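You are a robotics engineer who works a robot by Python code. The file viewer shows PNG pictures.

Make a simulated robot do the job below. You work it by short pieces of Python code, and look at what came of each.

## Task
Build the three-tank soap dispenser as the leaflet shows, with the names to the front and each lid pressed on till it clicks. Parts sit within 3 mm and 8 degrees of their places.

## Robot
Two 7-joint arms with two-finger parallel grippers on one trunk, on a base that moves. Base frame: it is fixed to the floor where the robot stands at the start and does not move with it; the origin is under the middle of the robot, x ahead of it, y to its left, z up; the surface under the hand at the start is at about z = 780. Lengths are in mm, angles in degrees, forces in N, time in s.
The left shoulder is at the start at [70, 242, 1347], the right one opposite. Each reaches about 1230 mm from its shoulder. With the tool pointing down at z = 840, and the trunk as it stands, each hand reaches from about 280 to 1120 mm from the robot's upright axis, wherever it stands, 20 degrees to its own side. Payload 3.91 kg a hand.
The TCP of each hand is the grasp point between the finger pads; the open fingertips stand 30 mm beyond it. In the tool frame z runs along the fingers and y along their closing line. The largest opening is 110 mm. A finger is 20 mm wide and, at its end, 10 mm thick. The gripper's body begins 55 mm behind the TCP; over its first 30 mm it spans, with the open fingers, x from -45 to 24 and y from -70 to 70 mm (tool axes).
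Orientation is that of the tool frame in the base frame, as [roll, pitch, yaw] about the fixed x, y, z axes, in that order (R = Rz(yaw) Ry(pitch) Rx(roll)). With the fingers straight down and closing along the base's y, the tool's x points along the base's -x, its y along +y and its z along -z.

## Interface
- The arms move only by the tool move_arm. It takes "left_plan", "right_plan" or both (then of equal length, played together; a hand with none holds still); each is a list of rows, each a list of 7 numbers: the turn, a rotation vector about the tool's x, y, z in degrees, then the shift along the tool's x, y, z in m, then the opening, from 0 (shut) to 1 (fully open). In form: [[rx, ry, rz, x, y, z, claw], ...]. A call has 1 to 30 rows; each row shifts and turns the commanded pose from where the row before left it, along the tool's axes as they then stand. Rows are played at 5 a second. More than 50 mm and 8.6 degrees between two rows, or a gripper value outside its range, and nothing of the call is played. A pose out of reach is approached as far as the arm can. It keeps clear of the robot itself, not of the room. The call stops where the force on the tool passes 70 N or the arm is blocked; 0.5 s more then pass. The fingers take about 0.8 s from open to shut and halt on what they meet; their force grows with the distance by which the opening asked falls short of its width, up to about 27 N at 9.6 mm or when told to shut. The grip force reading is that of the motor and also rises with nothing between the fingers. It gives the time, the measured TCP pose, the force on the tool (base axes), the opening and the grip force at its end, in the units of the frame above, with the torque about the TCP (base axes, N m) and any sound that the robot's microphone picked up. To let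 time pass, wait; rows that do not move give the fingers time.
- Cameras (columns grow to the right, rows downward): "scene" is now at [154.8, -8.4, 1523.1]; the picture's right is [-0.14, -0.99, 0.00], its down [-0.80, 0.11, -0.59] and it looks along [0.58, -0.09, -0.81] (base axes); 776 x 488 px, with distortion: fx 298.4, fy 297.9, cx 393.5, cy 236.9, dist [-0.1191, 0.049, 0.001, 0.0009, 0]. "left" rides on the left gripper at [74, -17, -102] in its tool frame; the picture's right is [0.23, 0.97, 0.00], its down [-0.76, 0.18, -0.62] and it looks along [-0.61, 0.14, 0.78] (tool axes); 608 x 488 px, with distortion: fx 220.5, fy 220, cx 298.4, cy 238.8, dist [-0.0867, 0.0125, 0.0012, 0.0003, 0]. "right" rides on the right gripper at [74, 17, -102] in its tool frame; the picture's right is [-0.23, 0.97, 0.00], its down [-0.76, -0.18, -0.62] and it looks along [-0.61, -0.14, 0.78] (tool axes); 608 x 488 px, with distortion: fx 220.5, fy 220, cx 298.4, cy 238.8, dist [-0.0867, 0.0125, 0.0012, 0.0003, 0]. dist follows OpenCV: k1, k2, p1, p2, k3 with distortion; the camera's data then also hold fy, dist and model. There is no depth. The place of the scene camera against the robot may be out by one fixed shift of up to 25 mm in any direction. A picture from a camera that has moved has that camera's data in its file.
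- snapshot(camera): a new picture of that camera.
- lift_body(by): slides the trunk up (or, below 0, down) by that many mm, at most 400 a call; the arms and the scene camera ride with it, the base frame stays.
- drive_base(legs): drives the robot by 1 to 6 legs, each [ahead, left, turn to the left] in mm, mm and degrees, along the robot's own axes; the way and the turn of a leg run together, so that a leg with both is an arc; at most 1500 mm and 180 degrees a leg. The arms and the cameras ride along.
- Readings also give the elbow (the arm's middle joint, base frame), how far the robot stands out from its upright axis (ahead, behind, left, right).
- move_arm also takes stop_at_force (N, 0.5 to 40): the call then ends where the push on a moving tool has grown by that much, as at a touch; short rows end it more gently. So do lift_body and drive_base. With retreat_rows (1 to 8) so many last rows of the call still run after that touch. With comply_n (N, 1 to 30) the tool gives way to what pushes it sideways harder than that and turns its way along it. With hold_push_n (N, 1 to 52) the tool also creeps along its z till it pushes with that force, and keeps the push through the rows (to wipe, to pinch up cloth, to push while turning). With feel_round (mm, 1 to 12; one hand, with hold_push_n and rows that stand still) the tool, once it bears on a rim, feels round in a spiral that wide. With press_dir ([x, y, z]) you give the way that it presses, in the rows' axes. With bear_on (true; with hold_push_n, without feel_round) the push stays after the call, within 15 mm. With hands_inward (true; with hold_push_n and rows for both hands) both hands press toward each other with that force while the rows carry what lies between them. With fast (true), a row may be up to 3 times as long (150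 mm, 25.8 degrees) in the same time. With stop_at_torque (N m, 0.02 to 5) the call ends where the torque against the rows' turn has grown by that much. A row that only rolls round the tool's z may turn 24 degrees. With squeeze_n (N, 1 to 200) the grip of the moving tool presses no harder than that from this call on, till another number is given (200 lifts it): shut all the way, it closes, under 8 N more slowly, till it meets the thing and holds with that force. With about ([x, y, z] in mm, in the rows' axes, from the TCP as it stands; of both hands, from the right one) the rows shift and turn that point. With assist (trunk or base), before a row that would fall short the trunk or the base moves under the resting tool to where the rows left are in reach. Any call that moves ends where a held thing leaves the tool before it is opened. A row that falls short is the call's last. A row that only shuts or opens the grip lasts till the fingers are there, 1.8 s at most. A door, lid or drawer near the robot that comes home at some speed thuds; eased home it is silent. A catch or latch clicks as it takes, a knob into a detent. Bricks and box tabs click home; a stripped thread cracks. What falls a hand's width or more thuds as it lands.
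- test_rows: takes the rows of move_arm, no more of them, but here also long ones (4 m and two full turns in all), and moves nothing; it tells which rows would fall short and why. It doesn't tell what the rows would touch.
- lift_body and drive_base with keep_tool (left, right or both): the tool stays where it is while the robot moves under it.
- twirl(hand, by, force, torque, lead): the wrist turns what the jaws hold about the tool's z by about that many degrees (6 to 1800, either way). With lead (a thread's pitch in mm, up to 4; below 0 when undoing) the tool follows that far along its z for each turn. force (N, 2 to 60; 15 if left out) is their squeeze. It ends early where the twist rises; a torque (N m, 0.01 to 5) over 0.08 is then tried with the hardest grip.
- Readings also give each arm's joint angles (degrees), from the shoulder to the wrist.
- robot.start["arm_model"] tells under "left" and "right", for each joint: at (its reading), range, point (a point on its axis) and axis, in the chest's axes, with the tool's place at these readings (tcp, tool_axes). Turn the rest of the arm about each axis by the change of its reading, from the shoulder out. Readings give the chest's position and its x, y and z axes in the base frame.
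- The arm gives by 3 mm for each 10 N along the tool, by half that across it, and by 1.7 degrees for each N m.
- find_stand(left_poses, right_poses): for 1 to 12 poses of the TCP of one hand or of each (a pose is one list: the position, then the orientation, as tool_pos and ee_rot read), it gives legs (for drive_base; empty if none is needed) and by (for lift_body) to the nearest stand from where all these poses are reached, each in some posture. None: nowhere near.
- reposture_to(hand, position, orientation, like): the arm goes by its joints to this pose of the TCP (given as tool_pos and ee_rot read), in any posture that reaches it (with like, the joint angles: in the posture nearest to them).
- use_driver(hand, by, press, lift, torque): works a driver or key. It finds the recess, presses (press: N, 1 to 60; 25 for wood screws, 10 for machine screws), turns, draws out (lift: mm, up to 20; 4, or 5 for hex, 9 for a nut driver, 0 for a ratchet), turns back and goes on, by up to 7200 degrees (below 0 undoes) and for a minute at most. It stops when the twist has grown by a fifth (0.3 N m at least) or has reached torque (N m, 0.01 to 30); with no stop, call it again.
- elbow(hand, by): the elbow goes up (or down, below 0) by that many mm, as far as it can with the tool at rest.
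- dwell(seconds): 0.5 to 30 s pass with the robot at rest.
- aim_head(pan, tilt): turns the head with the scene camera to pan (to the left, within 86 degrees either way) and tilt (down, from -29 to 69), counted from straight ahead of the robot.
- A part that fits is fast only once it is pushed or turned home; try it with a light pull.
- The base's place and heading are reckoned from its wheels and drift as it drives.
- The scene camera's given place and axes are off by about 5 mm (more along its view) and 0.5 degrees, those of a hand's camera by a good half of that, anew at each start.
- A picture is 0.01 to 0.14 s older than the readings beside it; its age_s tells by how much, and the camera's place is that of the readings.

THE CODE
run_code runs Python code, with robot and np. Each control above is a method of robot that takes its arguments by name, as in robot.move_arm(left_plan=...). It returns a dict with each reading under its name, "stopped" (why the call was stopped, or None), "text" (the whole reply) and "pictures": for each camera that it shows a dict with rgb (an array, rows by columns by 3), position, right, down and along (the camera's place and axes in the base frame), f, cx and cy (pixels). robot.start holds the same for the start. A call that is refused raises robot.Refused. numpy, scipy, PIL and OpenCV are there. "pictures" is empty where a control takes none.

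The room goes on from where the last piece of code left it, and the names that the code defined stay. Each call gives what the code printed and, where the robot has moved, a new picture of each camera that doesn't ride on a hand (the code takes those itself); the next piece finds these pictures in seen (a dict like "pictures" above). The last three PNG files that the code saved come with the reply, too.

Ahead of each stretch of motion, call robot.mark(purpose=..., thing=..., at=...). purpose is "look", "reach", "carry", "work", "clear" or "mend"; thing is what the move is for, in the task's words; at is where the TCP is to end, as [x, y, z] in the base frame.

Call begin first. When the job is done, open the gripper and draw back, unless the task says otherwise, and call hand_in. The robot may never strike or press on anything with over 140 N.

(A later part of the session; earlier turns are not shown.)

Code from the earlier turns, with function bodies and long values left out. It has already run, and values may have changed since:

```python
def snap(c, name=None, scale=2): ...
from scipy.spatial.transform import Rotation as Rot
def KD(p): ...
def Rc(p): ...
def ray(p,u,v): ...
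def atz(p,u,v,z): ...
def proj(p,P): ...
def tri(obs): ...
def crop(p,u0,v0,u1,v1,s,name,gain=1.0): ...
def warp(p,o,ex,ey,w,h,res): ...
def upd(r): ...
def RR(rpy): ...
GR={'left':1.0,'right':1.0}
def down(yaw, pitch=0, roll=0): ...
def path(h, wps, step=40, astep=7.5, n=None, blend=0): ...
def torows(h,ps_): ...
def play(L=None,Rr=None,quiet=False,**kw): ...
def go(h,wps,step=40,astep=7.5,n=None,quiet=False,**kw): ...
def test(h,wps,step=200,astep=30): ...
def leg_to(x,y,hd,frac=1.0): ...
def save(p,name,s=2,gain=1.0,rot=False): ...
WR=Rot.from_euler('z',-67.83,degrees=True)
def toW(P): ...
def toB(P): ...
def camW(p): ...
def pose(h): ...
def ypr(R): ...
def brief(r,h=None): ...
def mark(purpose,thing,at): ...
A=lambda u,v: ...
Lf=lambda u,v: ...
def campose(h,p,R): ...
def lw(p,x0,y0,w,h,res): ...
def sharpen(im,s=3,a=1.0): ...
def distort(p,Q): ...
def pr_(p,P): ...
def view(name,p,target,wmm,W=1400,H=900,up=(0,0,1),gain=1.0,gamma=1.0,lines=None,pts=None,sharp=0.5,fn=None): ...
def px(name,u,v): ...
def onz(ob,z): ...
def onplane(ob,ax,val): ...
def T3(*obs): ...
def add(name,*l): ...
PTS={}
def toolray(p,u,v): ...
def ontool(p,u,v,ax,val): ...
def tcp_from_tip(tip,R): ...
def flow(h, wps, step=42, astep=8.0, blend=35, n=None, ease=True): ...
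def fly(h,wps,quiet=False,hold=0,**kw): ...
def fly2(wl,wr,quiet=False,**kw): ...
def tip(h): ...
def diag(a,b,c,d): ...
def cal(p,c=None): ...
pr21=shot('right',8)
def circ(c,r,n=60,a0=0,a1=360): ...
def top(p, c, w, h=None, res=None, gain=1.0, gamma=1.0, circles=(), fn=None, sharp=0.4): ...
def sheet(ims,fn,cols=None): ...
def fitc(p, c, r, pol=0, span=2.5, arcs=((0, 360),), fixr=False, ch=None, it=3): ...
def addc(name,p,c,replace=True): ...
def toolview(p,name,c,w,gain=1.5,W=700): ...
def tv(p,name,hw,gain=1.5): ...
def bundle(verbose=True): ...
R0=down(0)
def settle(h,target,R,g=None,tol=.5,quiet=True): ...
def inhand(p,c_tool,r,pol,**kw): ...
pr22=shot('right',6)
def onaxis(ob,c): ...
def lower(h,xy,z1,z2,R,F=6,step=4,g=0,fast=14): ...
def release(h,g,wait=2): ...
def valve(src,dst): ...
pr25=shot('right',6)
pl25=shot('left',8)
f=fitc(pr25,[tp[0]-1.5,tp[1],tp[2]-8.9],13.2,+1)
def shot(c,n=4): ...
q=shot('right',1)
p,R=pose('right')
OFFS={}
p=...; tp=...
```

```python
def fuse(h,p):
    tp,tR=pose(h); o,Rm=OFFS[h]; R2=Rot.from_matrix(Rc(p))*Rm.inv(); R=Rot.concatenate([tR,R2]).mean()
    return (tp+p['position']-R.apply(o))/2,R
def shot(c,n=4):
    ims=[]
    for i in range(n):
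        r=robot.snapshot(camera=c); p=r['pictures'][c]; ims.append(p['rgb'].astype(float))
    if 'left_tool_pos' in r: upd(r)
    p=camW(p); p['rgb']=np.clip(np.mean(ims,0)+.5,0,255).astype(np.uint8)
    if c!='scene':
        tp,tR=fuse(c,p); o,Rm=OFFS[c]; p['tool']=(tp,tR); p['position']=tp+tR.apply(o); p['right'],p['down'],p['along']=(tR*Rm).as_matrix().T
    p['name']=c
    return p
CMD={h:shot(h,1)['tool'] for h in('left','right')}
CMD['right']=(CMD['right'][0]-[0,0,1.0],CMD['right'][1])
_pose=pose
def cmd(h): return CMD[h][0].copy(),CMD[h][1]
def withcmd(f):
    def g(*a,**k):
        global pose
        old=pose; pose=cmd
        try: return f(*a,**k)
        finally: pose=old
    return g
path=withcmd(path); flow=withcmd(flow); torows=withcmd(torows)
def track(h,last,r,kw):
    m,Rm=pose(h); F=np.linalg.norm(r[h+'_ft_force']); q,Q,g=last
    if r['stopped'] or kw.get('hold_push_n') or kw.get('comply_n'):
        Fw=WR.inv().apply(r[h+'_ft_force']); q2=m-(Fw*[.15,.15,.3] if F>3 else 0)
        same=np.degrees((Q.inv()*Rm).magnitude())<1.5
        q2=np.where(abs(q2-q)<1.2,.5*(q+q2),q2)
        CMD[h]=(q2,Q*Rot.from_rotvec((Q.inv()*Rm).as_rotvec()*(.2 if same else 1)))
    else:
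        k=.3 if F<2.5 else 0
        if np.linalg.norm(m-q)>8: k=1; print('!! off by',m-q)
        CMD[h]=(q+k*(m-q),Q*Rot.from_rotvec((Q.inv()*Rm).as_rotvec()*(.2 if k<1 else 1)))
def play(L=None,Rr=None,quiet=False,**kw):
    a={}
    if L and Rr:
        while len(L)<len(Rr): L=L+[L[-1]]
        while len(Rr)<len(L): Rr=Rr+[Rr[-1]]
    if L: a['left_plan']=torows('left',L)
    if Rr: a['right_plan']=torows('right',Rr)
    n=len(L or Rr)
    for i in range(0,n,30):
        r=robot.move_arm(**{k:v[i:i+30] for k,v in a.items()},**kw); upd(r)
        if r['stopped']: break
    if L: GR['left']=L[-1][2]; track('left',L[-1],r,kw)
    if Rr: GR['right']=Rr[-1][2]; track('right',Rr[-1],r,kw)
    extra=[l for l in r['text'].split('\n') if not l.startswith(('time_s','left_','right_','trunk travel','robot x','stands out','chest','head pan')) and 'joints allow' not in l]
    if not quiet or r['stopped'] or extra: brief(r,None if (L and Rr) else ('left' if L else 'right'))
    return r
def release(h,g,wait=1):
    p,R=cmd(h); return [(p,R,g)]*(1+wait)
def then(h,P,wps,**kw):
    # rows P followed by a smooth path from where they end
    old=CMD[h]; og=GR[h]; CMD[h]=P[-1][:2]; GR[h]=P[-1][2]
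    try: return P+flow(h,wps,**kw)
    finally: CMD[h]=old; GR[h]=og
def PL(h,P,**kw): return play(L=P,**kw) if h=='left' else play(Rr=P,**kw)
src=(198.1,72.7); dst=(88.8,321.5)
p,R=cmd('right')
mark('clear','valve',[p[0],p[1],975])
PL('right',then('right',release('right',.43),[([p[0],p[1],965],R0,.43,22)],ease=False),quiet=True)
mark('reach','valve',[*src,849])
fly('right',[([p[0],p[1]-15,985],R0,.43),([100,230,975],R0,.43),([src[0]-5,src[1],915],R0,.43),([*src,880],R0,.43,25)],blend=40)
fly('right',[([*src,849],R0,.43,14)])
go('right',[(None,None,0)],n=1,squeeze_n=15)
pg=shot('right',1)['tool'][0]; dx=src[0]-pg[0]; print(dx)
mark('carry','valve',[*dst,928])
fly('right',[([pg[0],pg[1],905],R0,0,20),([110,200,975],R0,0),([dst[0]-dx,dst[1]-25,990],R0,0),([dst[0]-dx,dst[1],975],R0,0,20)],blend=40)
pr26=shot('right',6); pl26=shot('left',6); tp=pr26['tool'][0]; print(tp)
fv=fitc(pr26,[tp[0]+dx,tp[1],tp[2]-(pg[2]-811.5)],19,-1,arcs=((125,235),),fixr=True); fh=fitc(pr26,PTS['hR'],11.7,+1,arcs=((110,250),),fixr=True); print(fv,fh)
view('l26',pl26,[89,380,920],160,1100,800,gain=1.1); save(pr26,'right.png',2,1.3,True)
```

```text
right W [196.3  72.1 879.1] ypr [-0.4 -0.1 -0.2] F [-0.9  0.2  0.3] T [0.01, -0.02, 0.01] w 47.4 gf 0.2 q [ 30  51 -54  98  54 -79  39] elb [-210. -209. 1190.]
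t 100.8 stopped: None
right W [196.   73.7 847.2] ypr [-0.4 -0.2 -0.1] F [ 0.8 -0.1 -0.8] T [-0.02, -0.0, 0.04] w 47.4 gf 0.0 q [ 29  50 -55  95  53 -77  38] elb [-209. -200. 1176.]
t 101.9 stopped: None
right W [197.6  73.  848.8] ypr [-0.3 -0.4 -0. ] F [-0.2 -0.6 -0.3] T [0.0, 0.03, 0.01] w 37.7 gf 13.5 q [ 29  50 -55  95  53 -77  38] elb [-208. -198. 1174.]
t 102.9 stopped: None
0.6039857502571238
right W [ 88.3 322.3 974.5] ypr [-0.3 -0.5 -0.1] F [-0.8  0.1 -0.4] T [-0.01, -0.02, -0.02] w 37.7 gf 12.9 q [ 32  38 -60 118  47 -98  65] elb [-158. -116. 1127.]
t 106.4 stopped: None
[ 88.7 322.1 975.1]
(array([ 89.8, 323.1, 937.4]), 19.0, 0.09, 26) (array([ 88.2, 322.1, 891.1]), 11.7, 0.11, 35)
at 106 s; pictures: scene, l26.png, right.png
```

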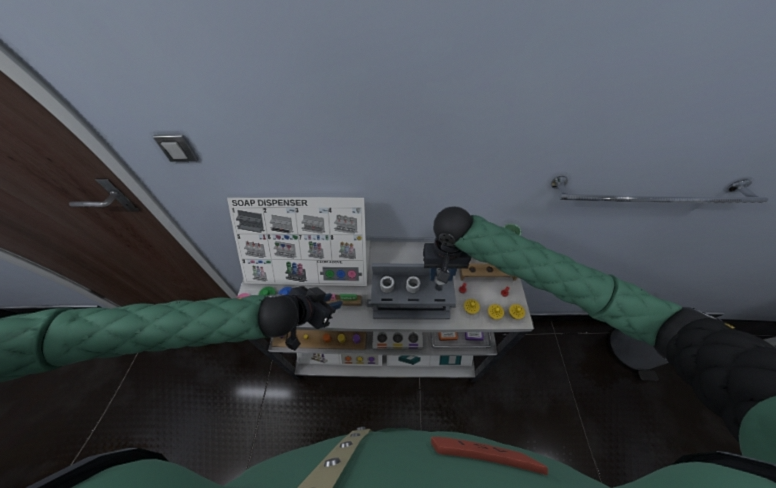

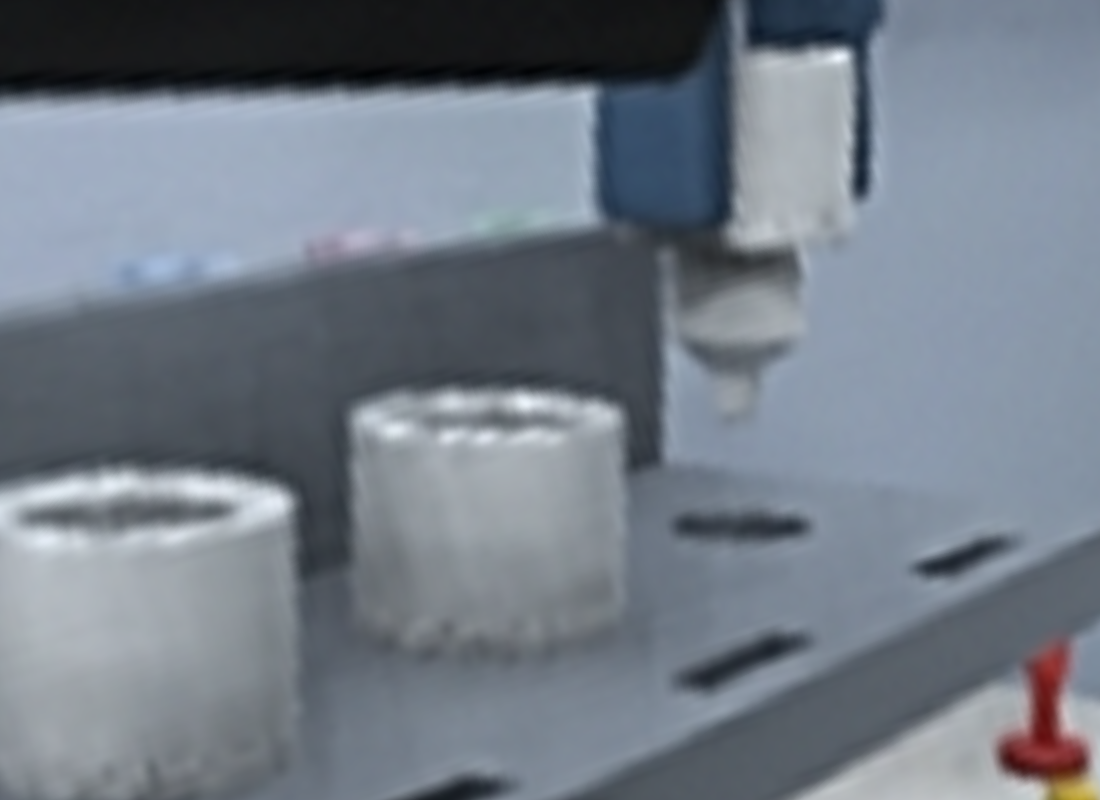

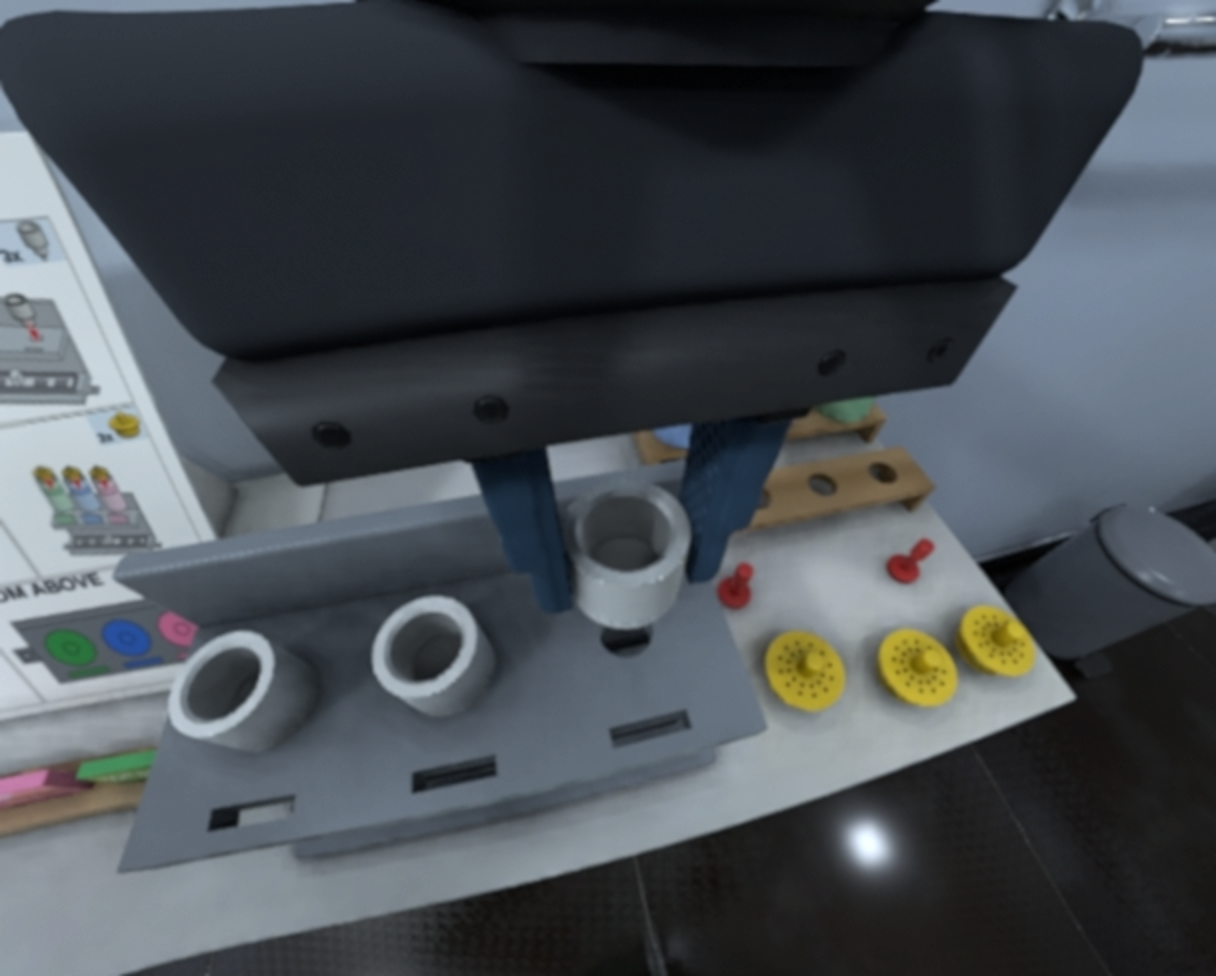

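```python
c,_=cmd('right')
r=lower('right',(c[0]-.9,c[1]-.6),948,924,R0,F=8)
```

```text
right W [ 87.2 320.9 926.2] ypr [ 0.3 -0.2 -0.1] F [-0.7 -1.1  8.5] T [0.07, 0.14, 0.04] w 37.7 gf 13.2 q [ 30  38 -62 114  44 -94  63] elb [-167. -116. 1114.]
t 109.2 stopped: None
at 109 s; pictures: scene
```

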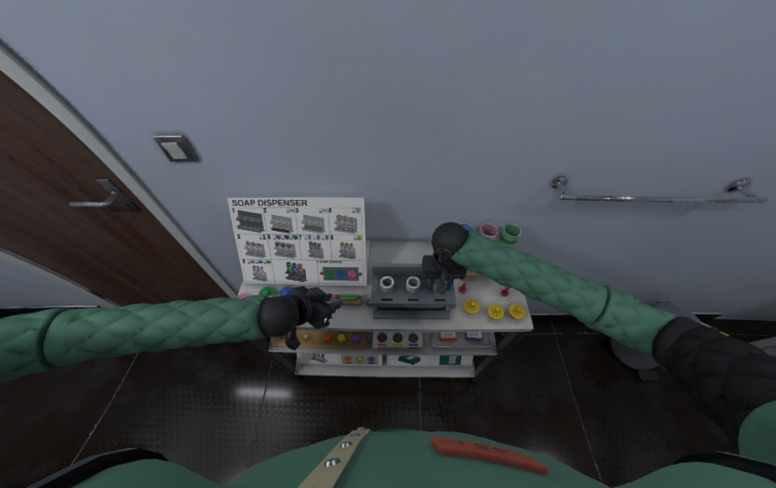

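```python
Rp=down(90,6)
p,R=cmd('right')
mark('clear','valve',[p[0],p[1],975])
PL('right',then('right',release('right',.43),[([p[0],p[1],965],R0,.43,22)],ease=False),quiet=True)
mark('reach','plunger',tcp_from_tip([139,226,809.5],Rp))
fly2([([30,760,920],down(-10,10),.25),([45.7,827.1,868],R0,.25)],[([p[0],p[1]-20,985],down(10),.35),([125,215,970],down(80,5),.25),(tcp_from_tip([139,224,838],Rp),Rp,.25,30)],blend=40)
pl27=shot('left',6); pr27=shot('right',6)
red=[0,.5,.5]
f1=fitc(pr27,[139,226,785.5],11.5,+1,ch=red,arcs=((190,350),)); f3=fitc(pl27,[45.7,827,785.5],11.5,+1,ch=red,arcs=((100,260),)); print(f1,f3)
sheet([top(pr27,[139,226,818],60,res=.1,gain=1.4,circles=[([139,226,818],5.5),(f1[0],f1[1])]),top(pl27,[45.7,827.1,818],60,res=.1,gain=1.01,circles=[([45.7,827.1,818],5.5),(f3[0],f3[1])])],'a.png')
save(pr27,'right.png',2,1.3,True); save(pl27,'left.png',2,1,True)
```

```text
left W [ 46.  826.9 868.5] ypr [ 0. -0.  0.] F [ 0.  -0.8  0.8] T [-0.03, 0.0, -0.03] w 27.1 gf 0.2 q [ 45  66 -88 112  55 -62  54] elb [-241. 1155. 1316.]
right W [137.5 218.2 867.4] ypr [90.   5.9  0. ] F [ 0.1 -0.7  0.7] T [0.0, 0.0, 0.0] w 27.6 gf 0.0 q [ 38  48 -73 105  55 -72 -34] elb [-158. -189. 1198.]
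t 115.5 stopped: None
(array([135.2, 222.5, 785.5]), 11.64, 0.06, 40) (array([ 44.4, 826.6, 785.5]), 11.94, 0.09, 40)
at 116 s; pictures: scene, a.png, right.png, left.png
```

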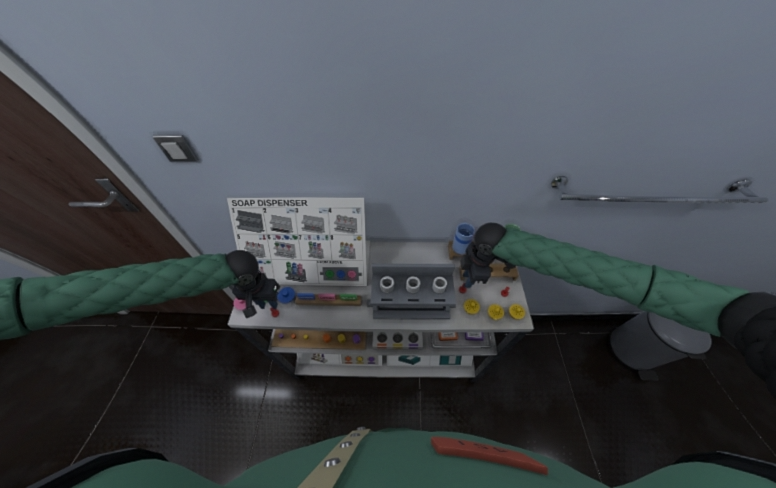

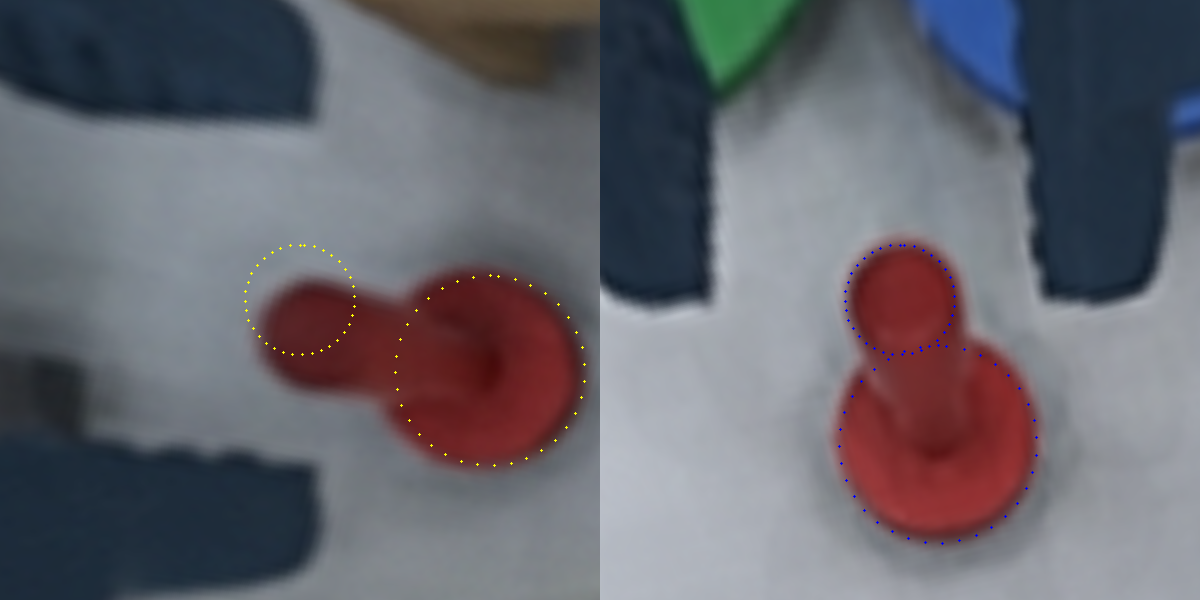

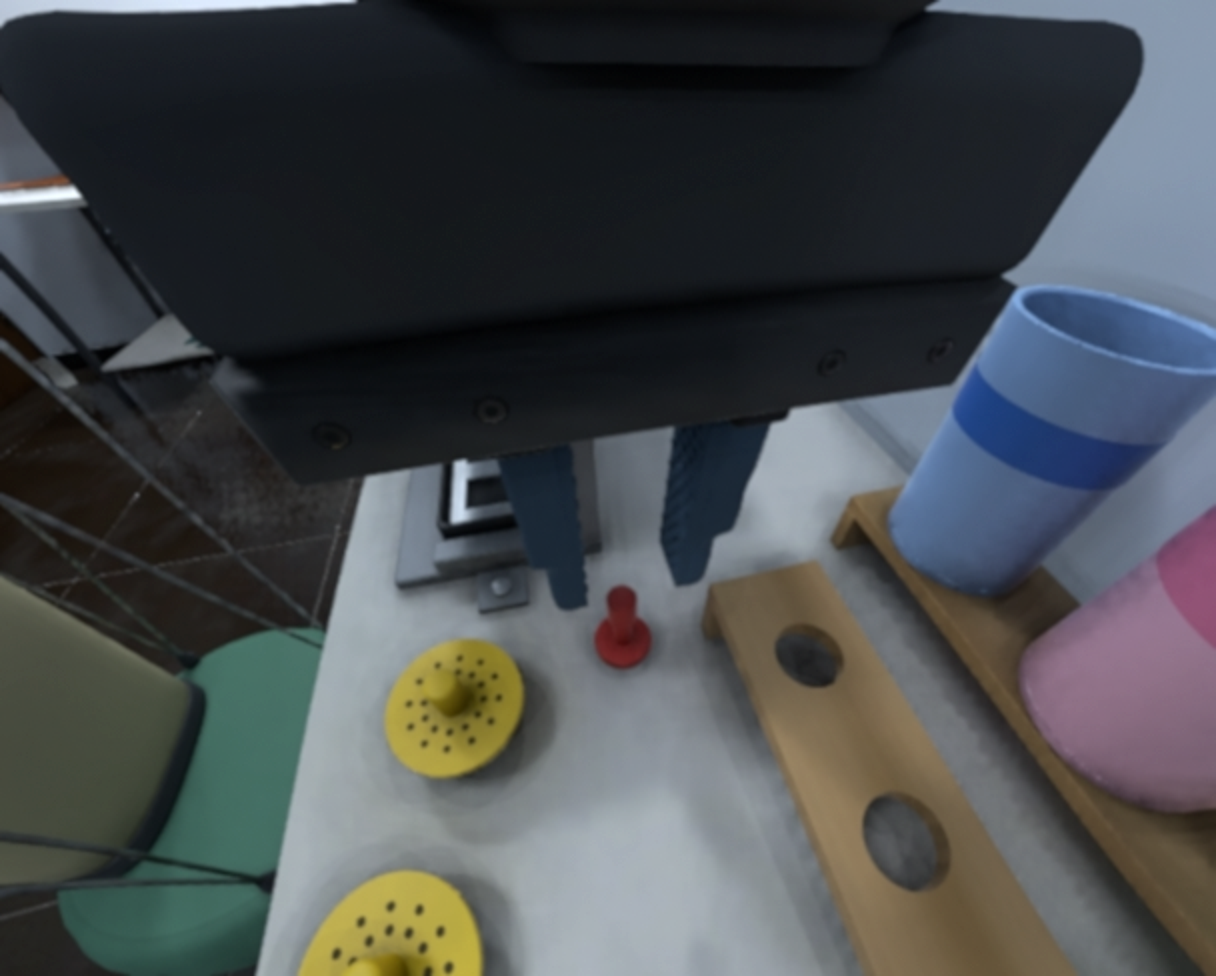

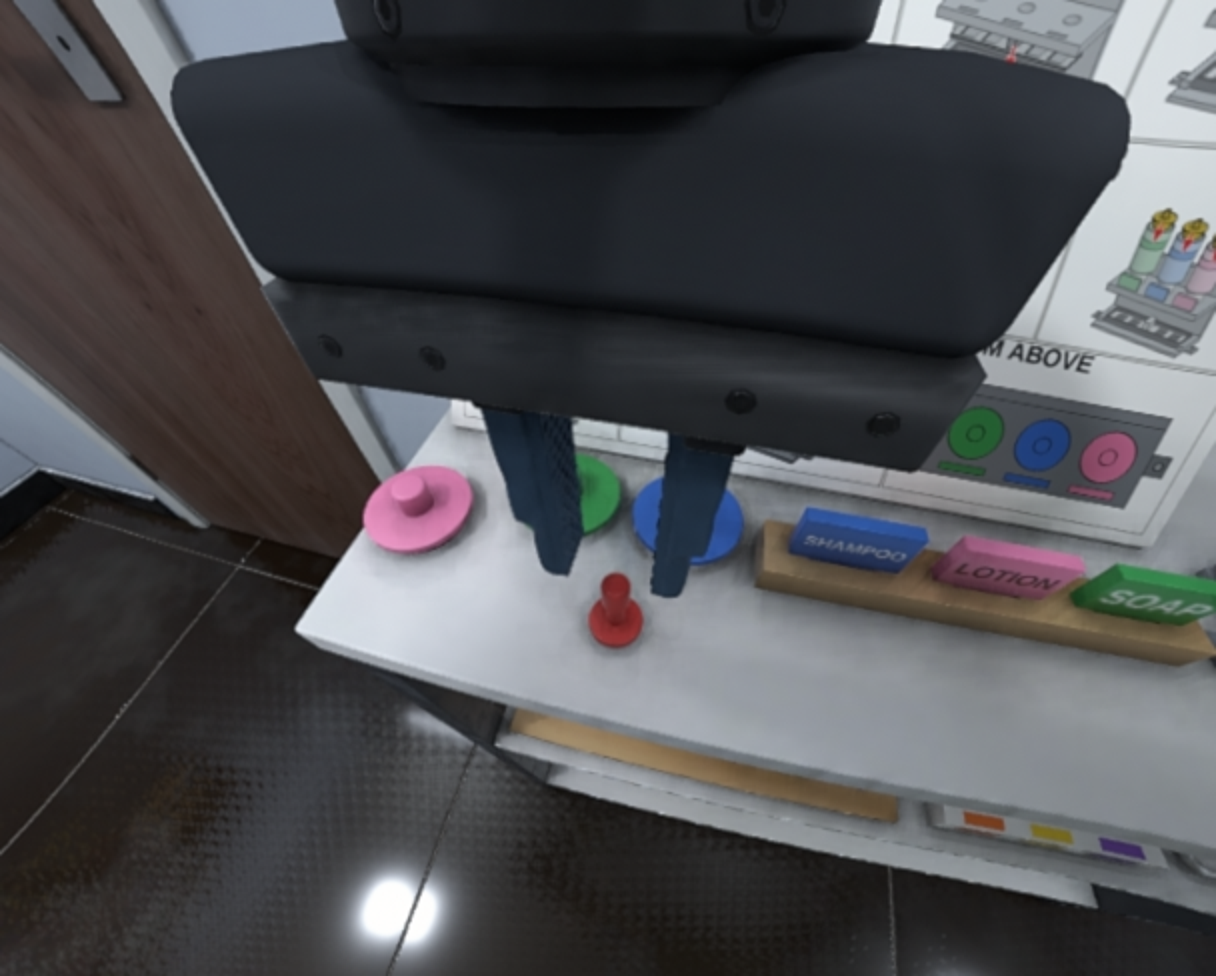

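```python
def bias(p): return cmd(p['name'])[0]-p['tool'][0]
print(bias(pr27),bias(pl27))
fly2([(np.array([45.8,827.1,839.3])+bias(pl27)*.5,R0,.2,12)],[(tcp_from_tip([135.6,224.5,809.5],Rp)+bias(pr27)*.5,Rp,.2,12)])
r=play(path('left',[(None,None,0)],n=1),path('right',[(None,None,0)],n=1),squeeze_n=15)
pl28=shot('left',4); pr28=shot('right',4)
oL=np.array([45.8,827.1,818])-pl28['tool'][0]; oR=np.array([135.6,224.5,818])-pr28['tool'][0]; print(oL,oR)
mark('carry','plunger',np.array([88.9,396.4,934])-oR)
cl,_=cmd('left'); cr,_=cmd('right')
fly2([(cl+[0,0,40],R0,0,20),([40,700,990],R0,0)],[(cr+[0,0,40],Rp,0,20),([100,215,995],Rp,0),(np.array([88.9,370,985])-oR,Rp,0),(np.array([88.9,396.4,972])-oR,Rp,0,20)],blend=35)
pl29=shot('left',6); pr29=shot('right',6); save(pr29,'right.png',2,1.3,True); save(pl29,'left.png',2,1,True)
```

```text
[ 0.7  0.7 -0.6] [ 0.1  0.2 -0.1]
left W [ 44.9 827.5 839.2] ypr [-0.1 -0.1 -0.3] F [-0.1 -0.2  0.8] T [0.01, 0.02, 0.02] w 22.3 gf 0.1 q [ 43  65 -88 110  54 -60  54] elb [-239. 1153. 1304.]
right W [135.9 222.  839.7] ypr [89.9  5.8 -0.2] F [-0.3  0.9  0. ] T [0.03, -0.01, 0.01] w 27.6 gf 0.0 q [ 37  47 -73 103  53 -70 -35] elb [-159. -179. 1186.]
t 117.0 stopped: None
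left W [ 44.8 827.7 839.3] ypr [ 0.   0.1 -0.1] F [ 0.7 -0.8  1.9] T [-0.04, -0.01, -0.03] w 10.9 gf 13.7 q [ 43  65 -88 110  54 -60  54] elb [-237. 1150. 1298.]
right W [137.  221.9 838.6] ypr [89.9  5.9  0.1] F [ 1.  -0.3  0.5] T [-0.0, -0.01, -0.01] w 11.4 gf 14.1 q [ 37  47 -73 102  54 -70 -35] elb [-161. -177. 1183.]
t 118.3 stopped: None
[  1.2   0.1 -21.3] [ -1.7   2.5 -20.9]
left W [ 38.6 699.5 991.1] ypr [ 0.   0.2 -0. ] F [-0.4 -0.   0.6] T [0.0, 0.0, 0.01] w 10.9 gf 14.0 q [ 51  61 -85 126  57 -78  67] elb [-188. 1133. 1311.]
right W [ 89.7 394.6 993.7] ypr [89.9  5.9  0.1] F [-0.3  0.4  0.2] T [-0.01, 0.02, 0.0] w 11.4 gf 13.3 q [ 44  37 -74 117  54 -88 -16] elb [ -80. -101. 1177.]
t 121.0 stopped: None
at 121 s; pictures: scene, right.png, left.png
```

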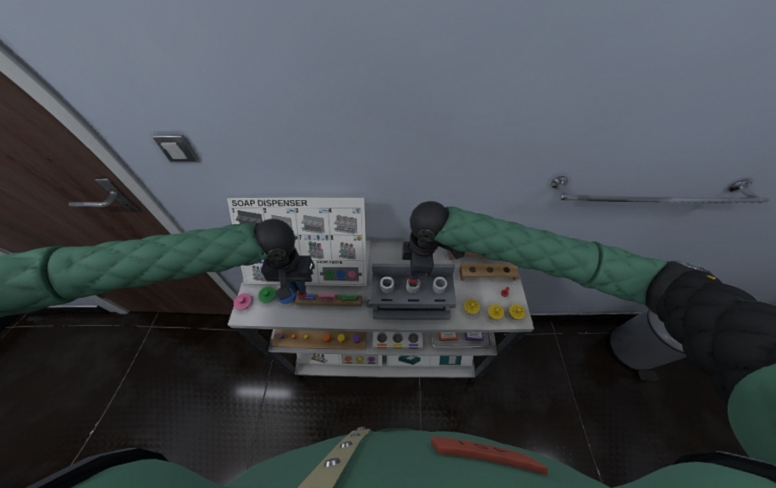

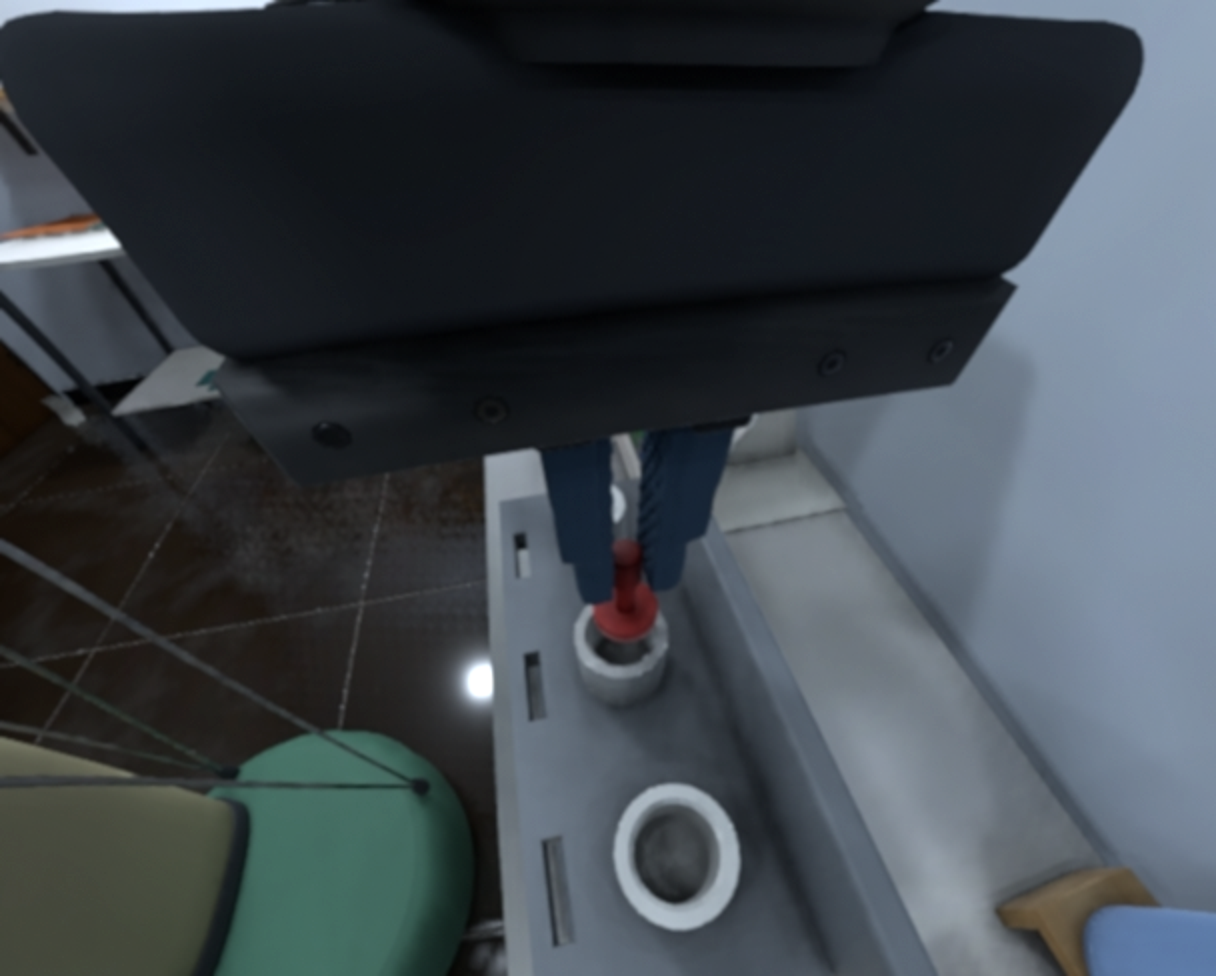

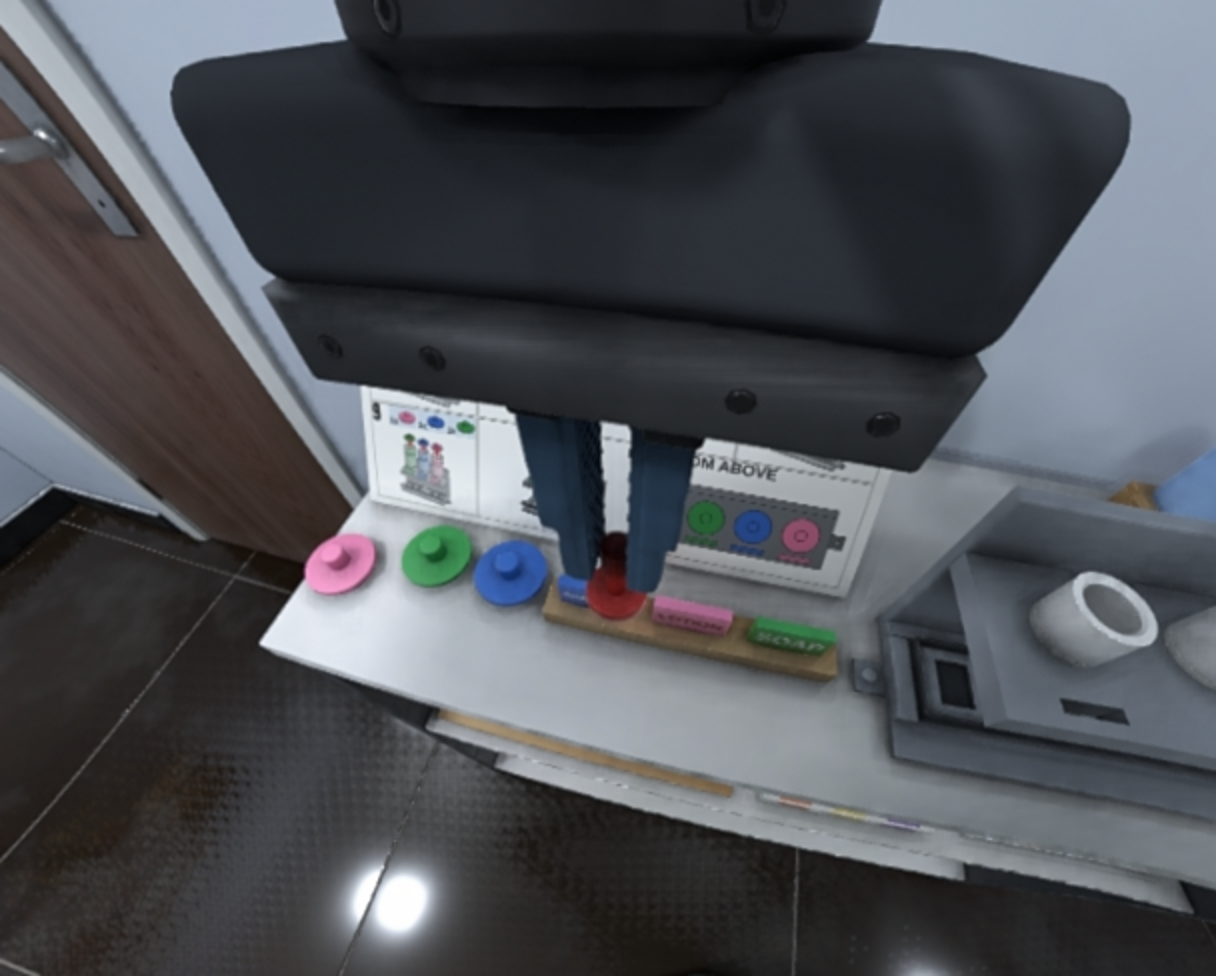

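```python
def plunger_err(p,o,vc,arc):
    tp=p['tool'][0]; c=tp+o-[0,0,35.5]
    fp=fitc(p,c,11.7,+1,ch=[-.5,.75,.75],arcs=(arc,),fixr=True)
    fv=fitc(p,[vc[0],vc[1],920],13.2,+1,arcs=(arc,),fixr=True)
    print(fp,fv); return fp,fv
fp,fv=plunger_err(pr29,oR,(88.9,396.4),(190,350))
fR=fitc(pr29,[88.8,321.5,920.5],13.2,+1); print(fR, fitc(pr29,[88.8,321.5,920.5],19,-1), fitc(pr29,[88.9,396.4,920.5],19,-1,arcs=((-30,30),(150,210)),fixr=True))
top(pr29,[89,380,920.5],130,70,res=.1,gain=1.5,circles=[(fp[0],11.7),(fv[0],13.2),(fv[0],19),(fR[0],fR[1])],fn='a.png')
```

```text
(array([ 89.1, 397.5, 936.9]), 11.7, 0.11, 40) (array([ 86.9, 396.5, 920. ]), 13.2, 0.22, 39)
(array([ 86.3, 321. , 920.5]), 13.08, 0.09, 90) (array([ 86.4, 321.1, 920.5]), 19.1, 0.05, 90) (array([ 86.7, 396.6, 920.5]), 19.0, 0.16, 28)
at 121 s; pictures: a.png
```

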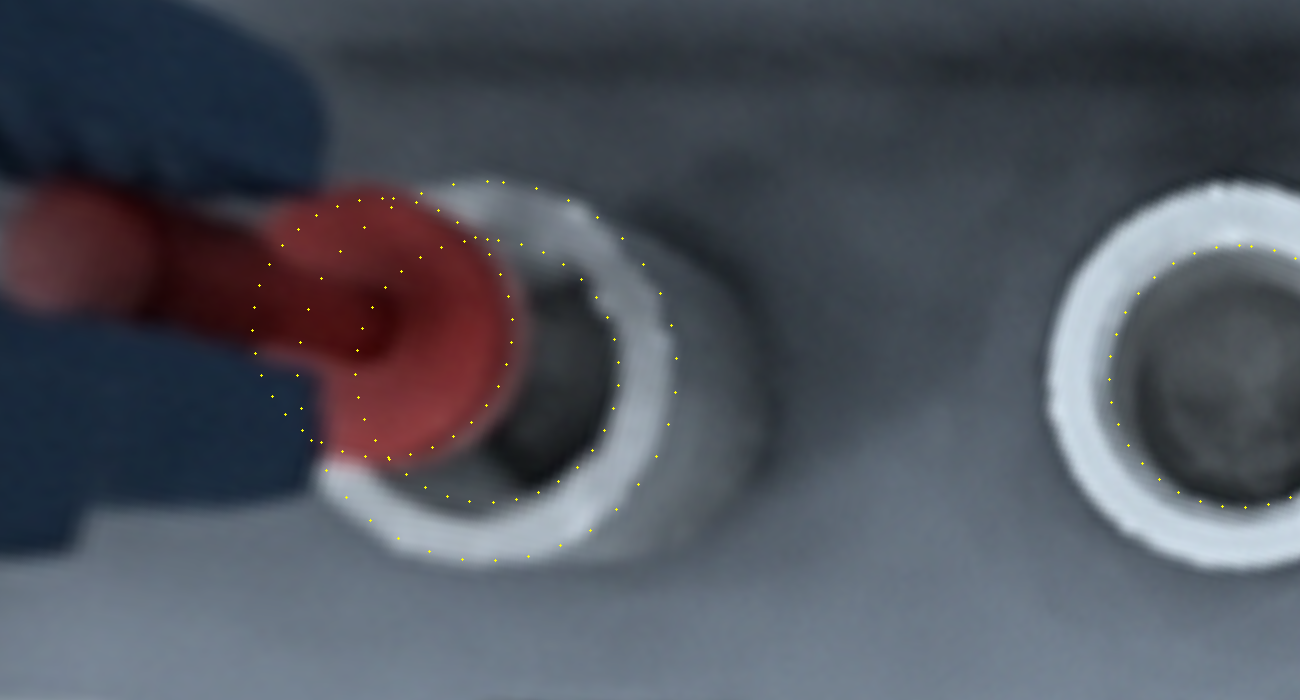

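```python
c,_=cmd('right')
r=lower('right',(c[0]-2.8,c[1]-.8),984,948,Rp,F=4,step=4)
pr30=shot('right',4); top(pr30,[89,380,920.5],130,70,res=.1,gain=1.5,fn='a.png')
ps30=shot('scene',4); view('s30',ps30,[89,396,920],200,900,700,gain=1.3)
```

```text
right W [ 88.8 393.1 953.6] ypr [89.9  5.9  0.2] F [-1.8 -0.4  1.3] T [-0.0, -0.01, -0.02] w 11.4 gf 13.3 q [ 42  36 -75 114  51 -85 -17] elb [ -92. -102. 1161.]
t 124.4 stopped: stopped in row 11 (right hand): the force on the tool changed by as much as was asked; the commanded pose now lies on the row's line, as far along as the tool got
  > stopped in row 11 (right hand): the force on the tool changed by as much as was asked; the commanded pose now lies on the row's line, as far along as the tool got
at 124 s; pictures: scene, a.png, s30.png
```

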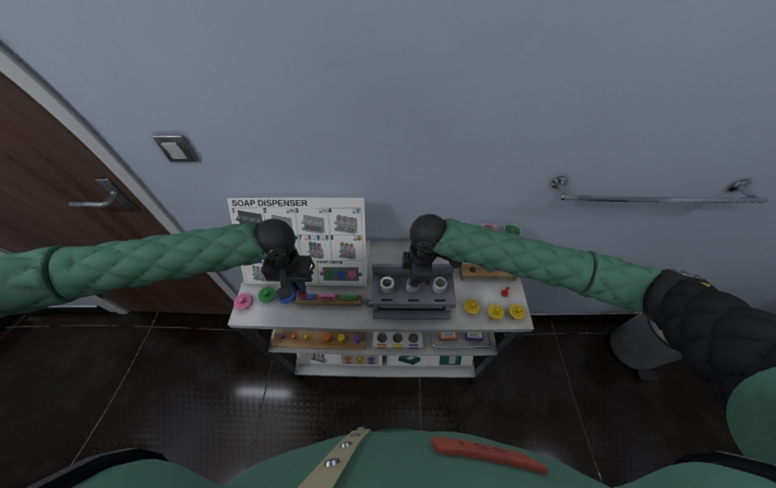

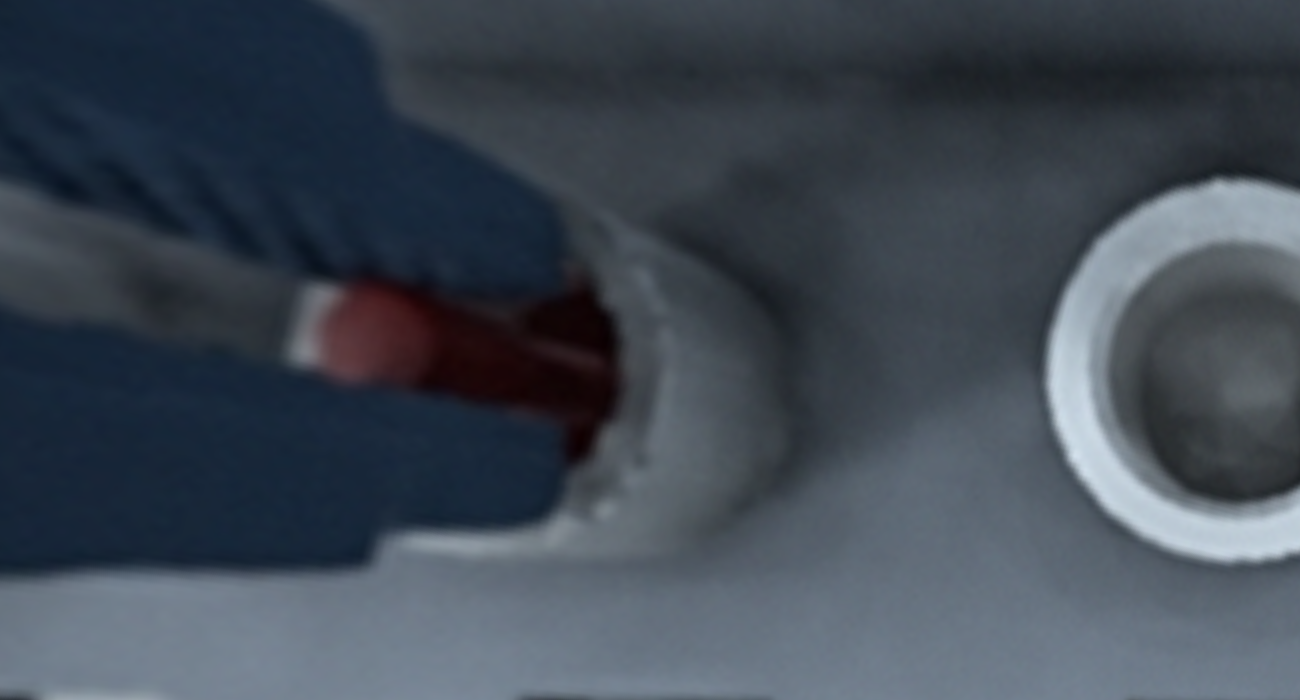

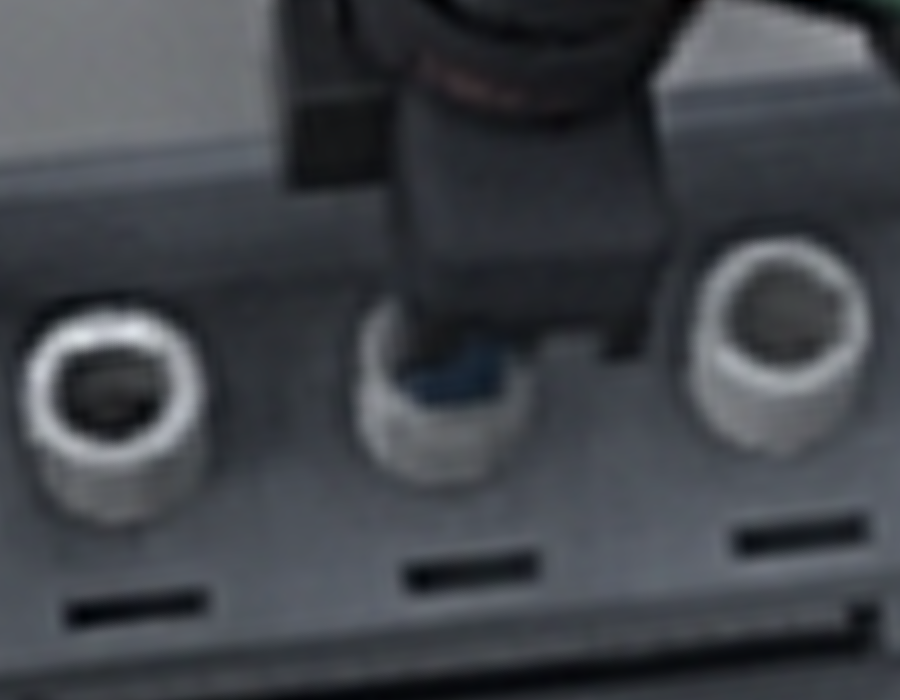

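```python
p,R=cmd('right')
mark('clear','plunger',p+[0,0,30])
PL('right',then('right',release('right',.2),[(p+[0,0,22],Rp,.2,22)],ease=False),quiet=True)
mark('carry','plunger',np.array([89,471.1,933])-oL)
fly2([(np.array([80,560,985])-oL,R0,0),(np.array([89,471.1,968])-oL,R0,0,20)],[(p+[0,-25,45],Rp,.2),([105,170,975],Rp,.25),(tcp_from_tip([123,86,880],Rp),Rp,.25),(tcp_from_tip([122.5,85.5,838],Rp),Rp,.25,25)],blend=35)
pl31=shot('left',6); pr31=shot('right',6)
fp,fv=plunger_err(pl31,oL,(89,471.1),(100,260))
sheet([top(pl31,[95,471,920.5],70,res=.1,gain=1.3,circles=[(fp[0],11.7),(fv[0],13.2),(fv[0],19)]),top(pr31,[122.5,85.5,818],70,res=.1,gain=1.4,circles=[([122.5,85.5,818],5.5)])],'a.png')
save(pl31,'left.png',2,1,True)
```

```text
left W [ 87.8 469.4 989.7] ypr [ 0.   0.2 -0. ] F [-0.6 -0.1  0.1] T [0.03, 0.01, -0.01] w 10.9 gf 14.0 q [ 53  35 -85 116  56 -88  80] elb [ -42.  955. 1221.]
right W [121.6  82.  865.6] ypr [90.   6.3  0. ] F [ 0.3  0.3 -0.6] T [-0.01, -0.03, -0.02] w 27.1 gf 0.0 q [ 36  60 -72 105  61 -64 -44] elb [-219. -259. 1254.]
t 129.1 stopped: None
(array([ 89.6, 469.3, 933.5]), 11.7, 0.1, 40) (array([ 86.9, 469.5, 920. ]), 13.2, 0.32, 39)
at 129 s; pictures: scene, a.png, left.png
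```

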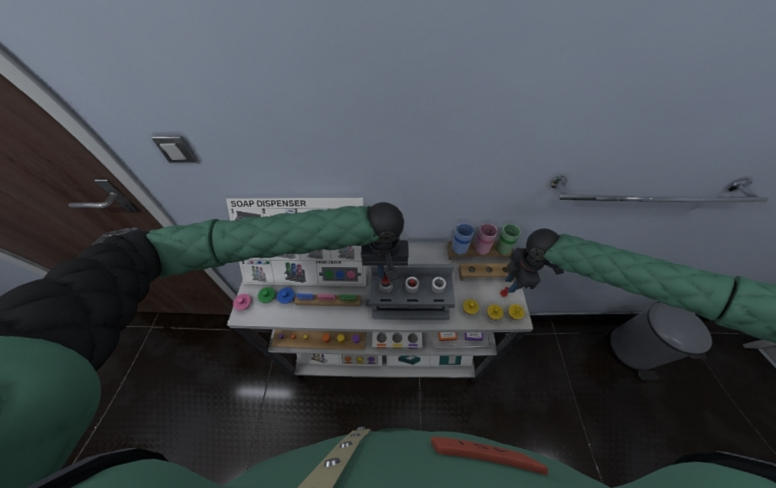

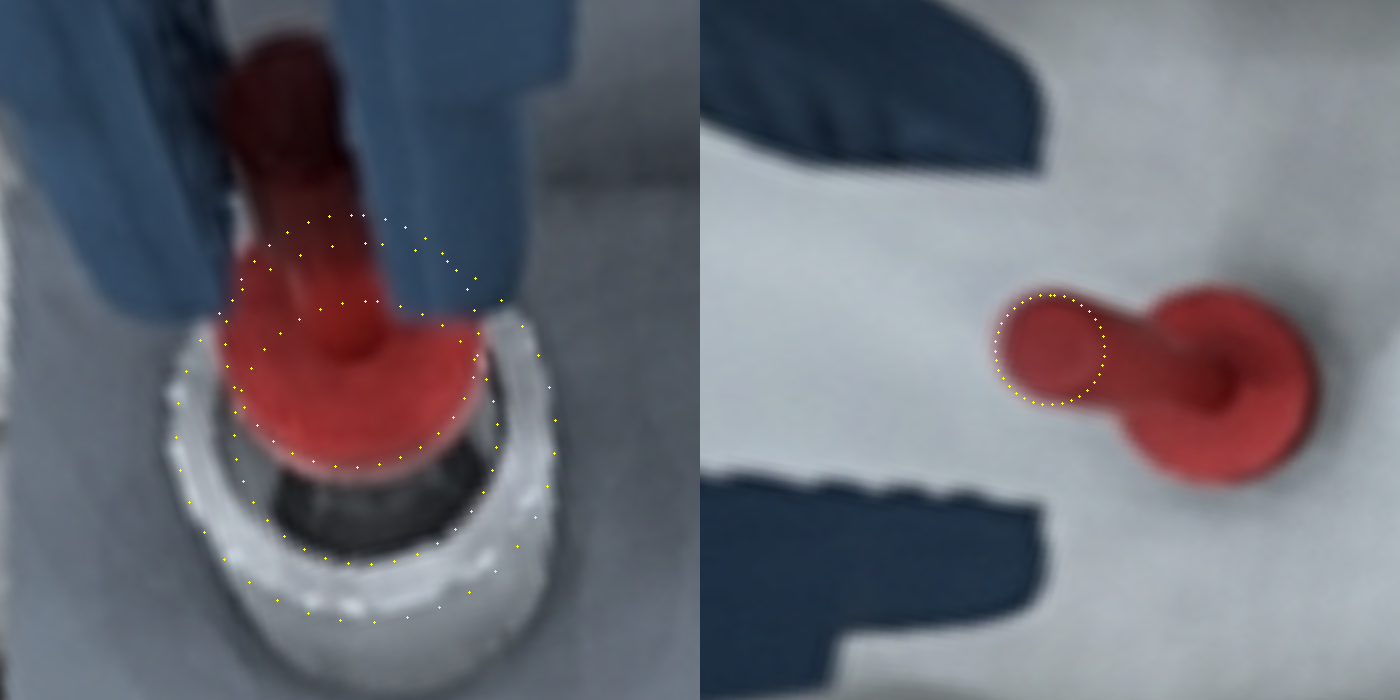

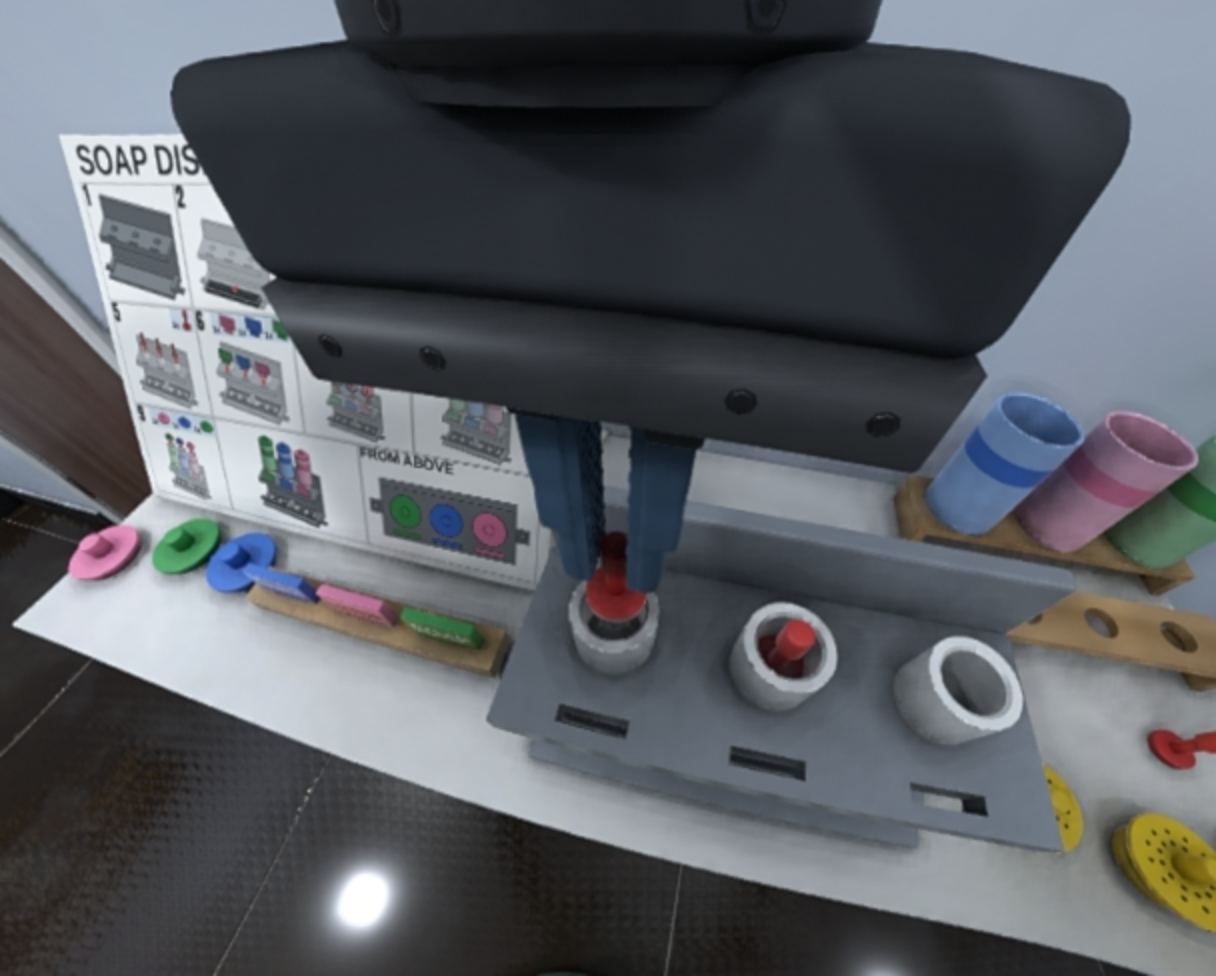

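```python
c,_=cmd('left')
r=lower('left',(c[0]-2.3,c[1]+.25),984,949,R0,F=4,step=4)
zl=pose('left')[0][2]
if zl<958:
    p,R=cmd('left')
    mark('clear','plunger',p+[0,0,30])
    PL('left',then('left',release('left',.2),[(p+[0,0,22],R0,.2,22)],ease=False),quiet=True)
    mark('reach','plunger',tcp_from_tip([122.5,85.4,809.5],Rp))
    Rn=down(-90+.5)
    test('left',[([94,592,900],down(-90),.2),([94,592,838],down(-90),.2),([48,471,930],down(-90),.2),([48,321,930],down(-90),.2)])
    test('left',[([94,592,900],down(90),.2),([94,592,838],down(90),.2),([48,471,930],down(90),.2),([48,321,930],down(90),.2)])
```

```text
left W [ 86.7 471.5 956.1] ypr [ 0.   0.1 -0. ] F [-1.5 -0.3  2.1] T [-0.02, 0.03, 0.0] w 10.9 gf 13.8 q [ 52  34 -86 114  54 -86  79] elb [ -47.  954. 1209.]
t 132.4 stopped: stopped in row 10 (left hand): the force on the tool changed by as much as was asked; the commanded pose now lies on the row's line, as far along as the tool got
  > stopped in row 10 (left hand): the force on the tool changed by as much as was asked; the commanded pose now lies on the row's line, as far along as the tool got
every row is in reach
every row is in reach
at 134 s; pictures: scene
```

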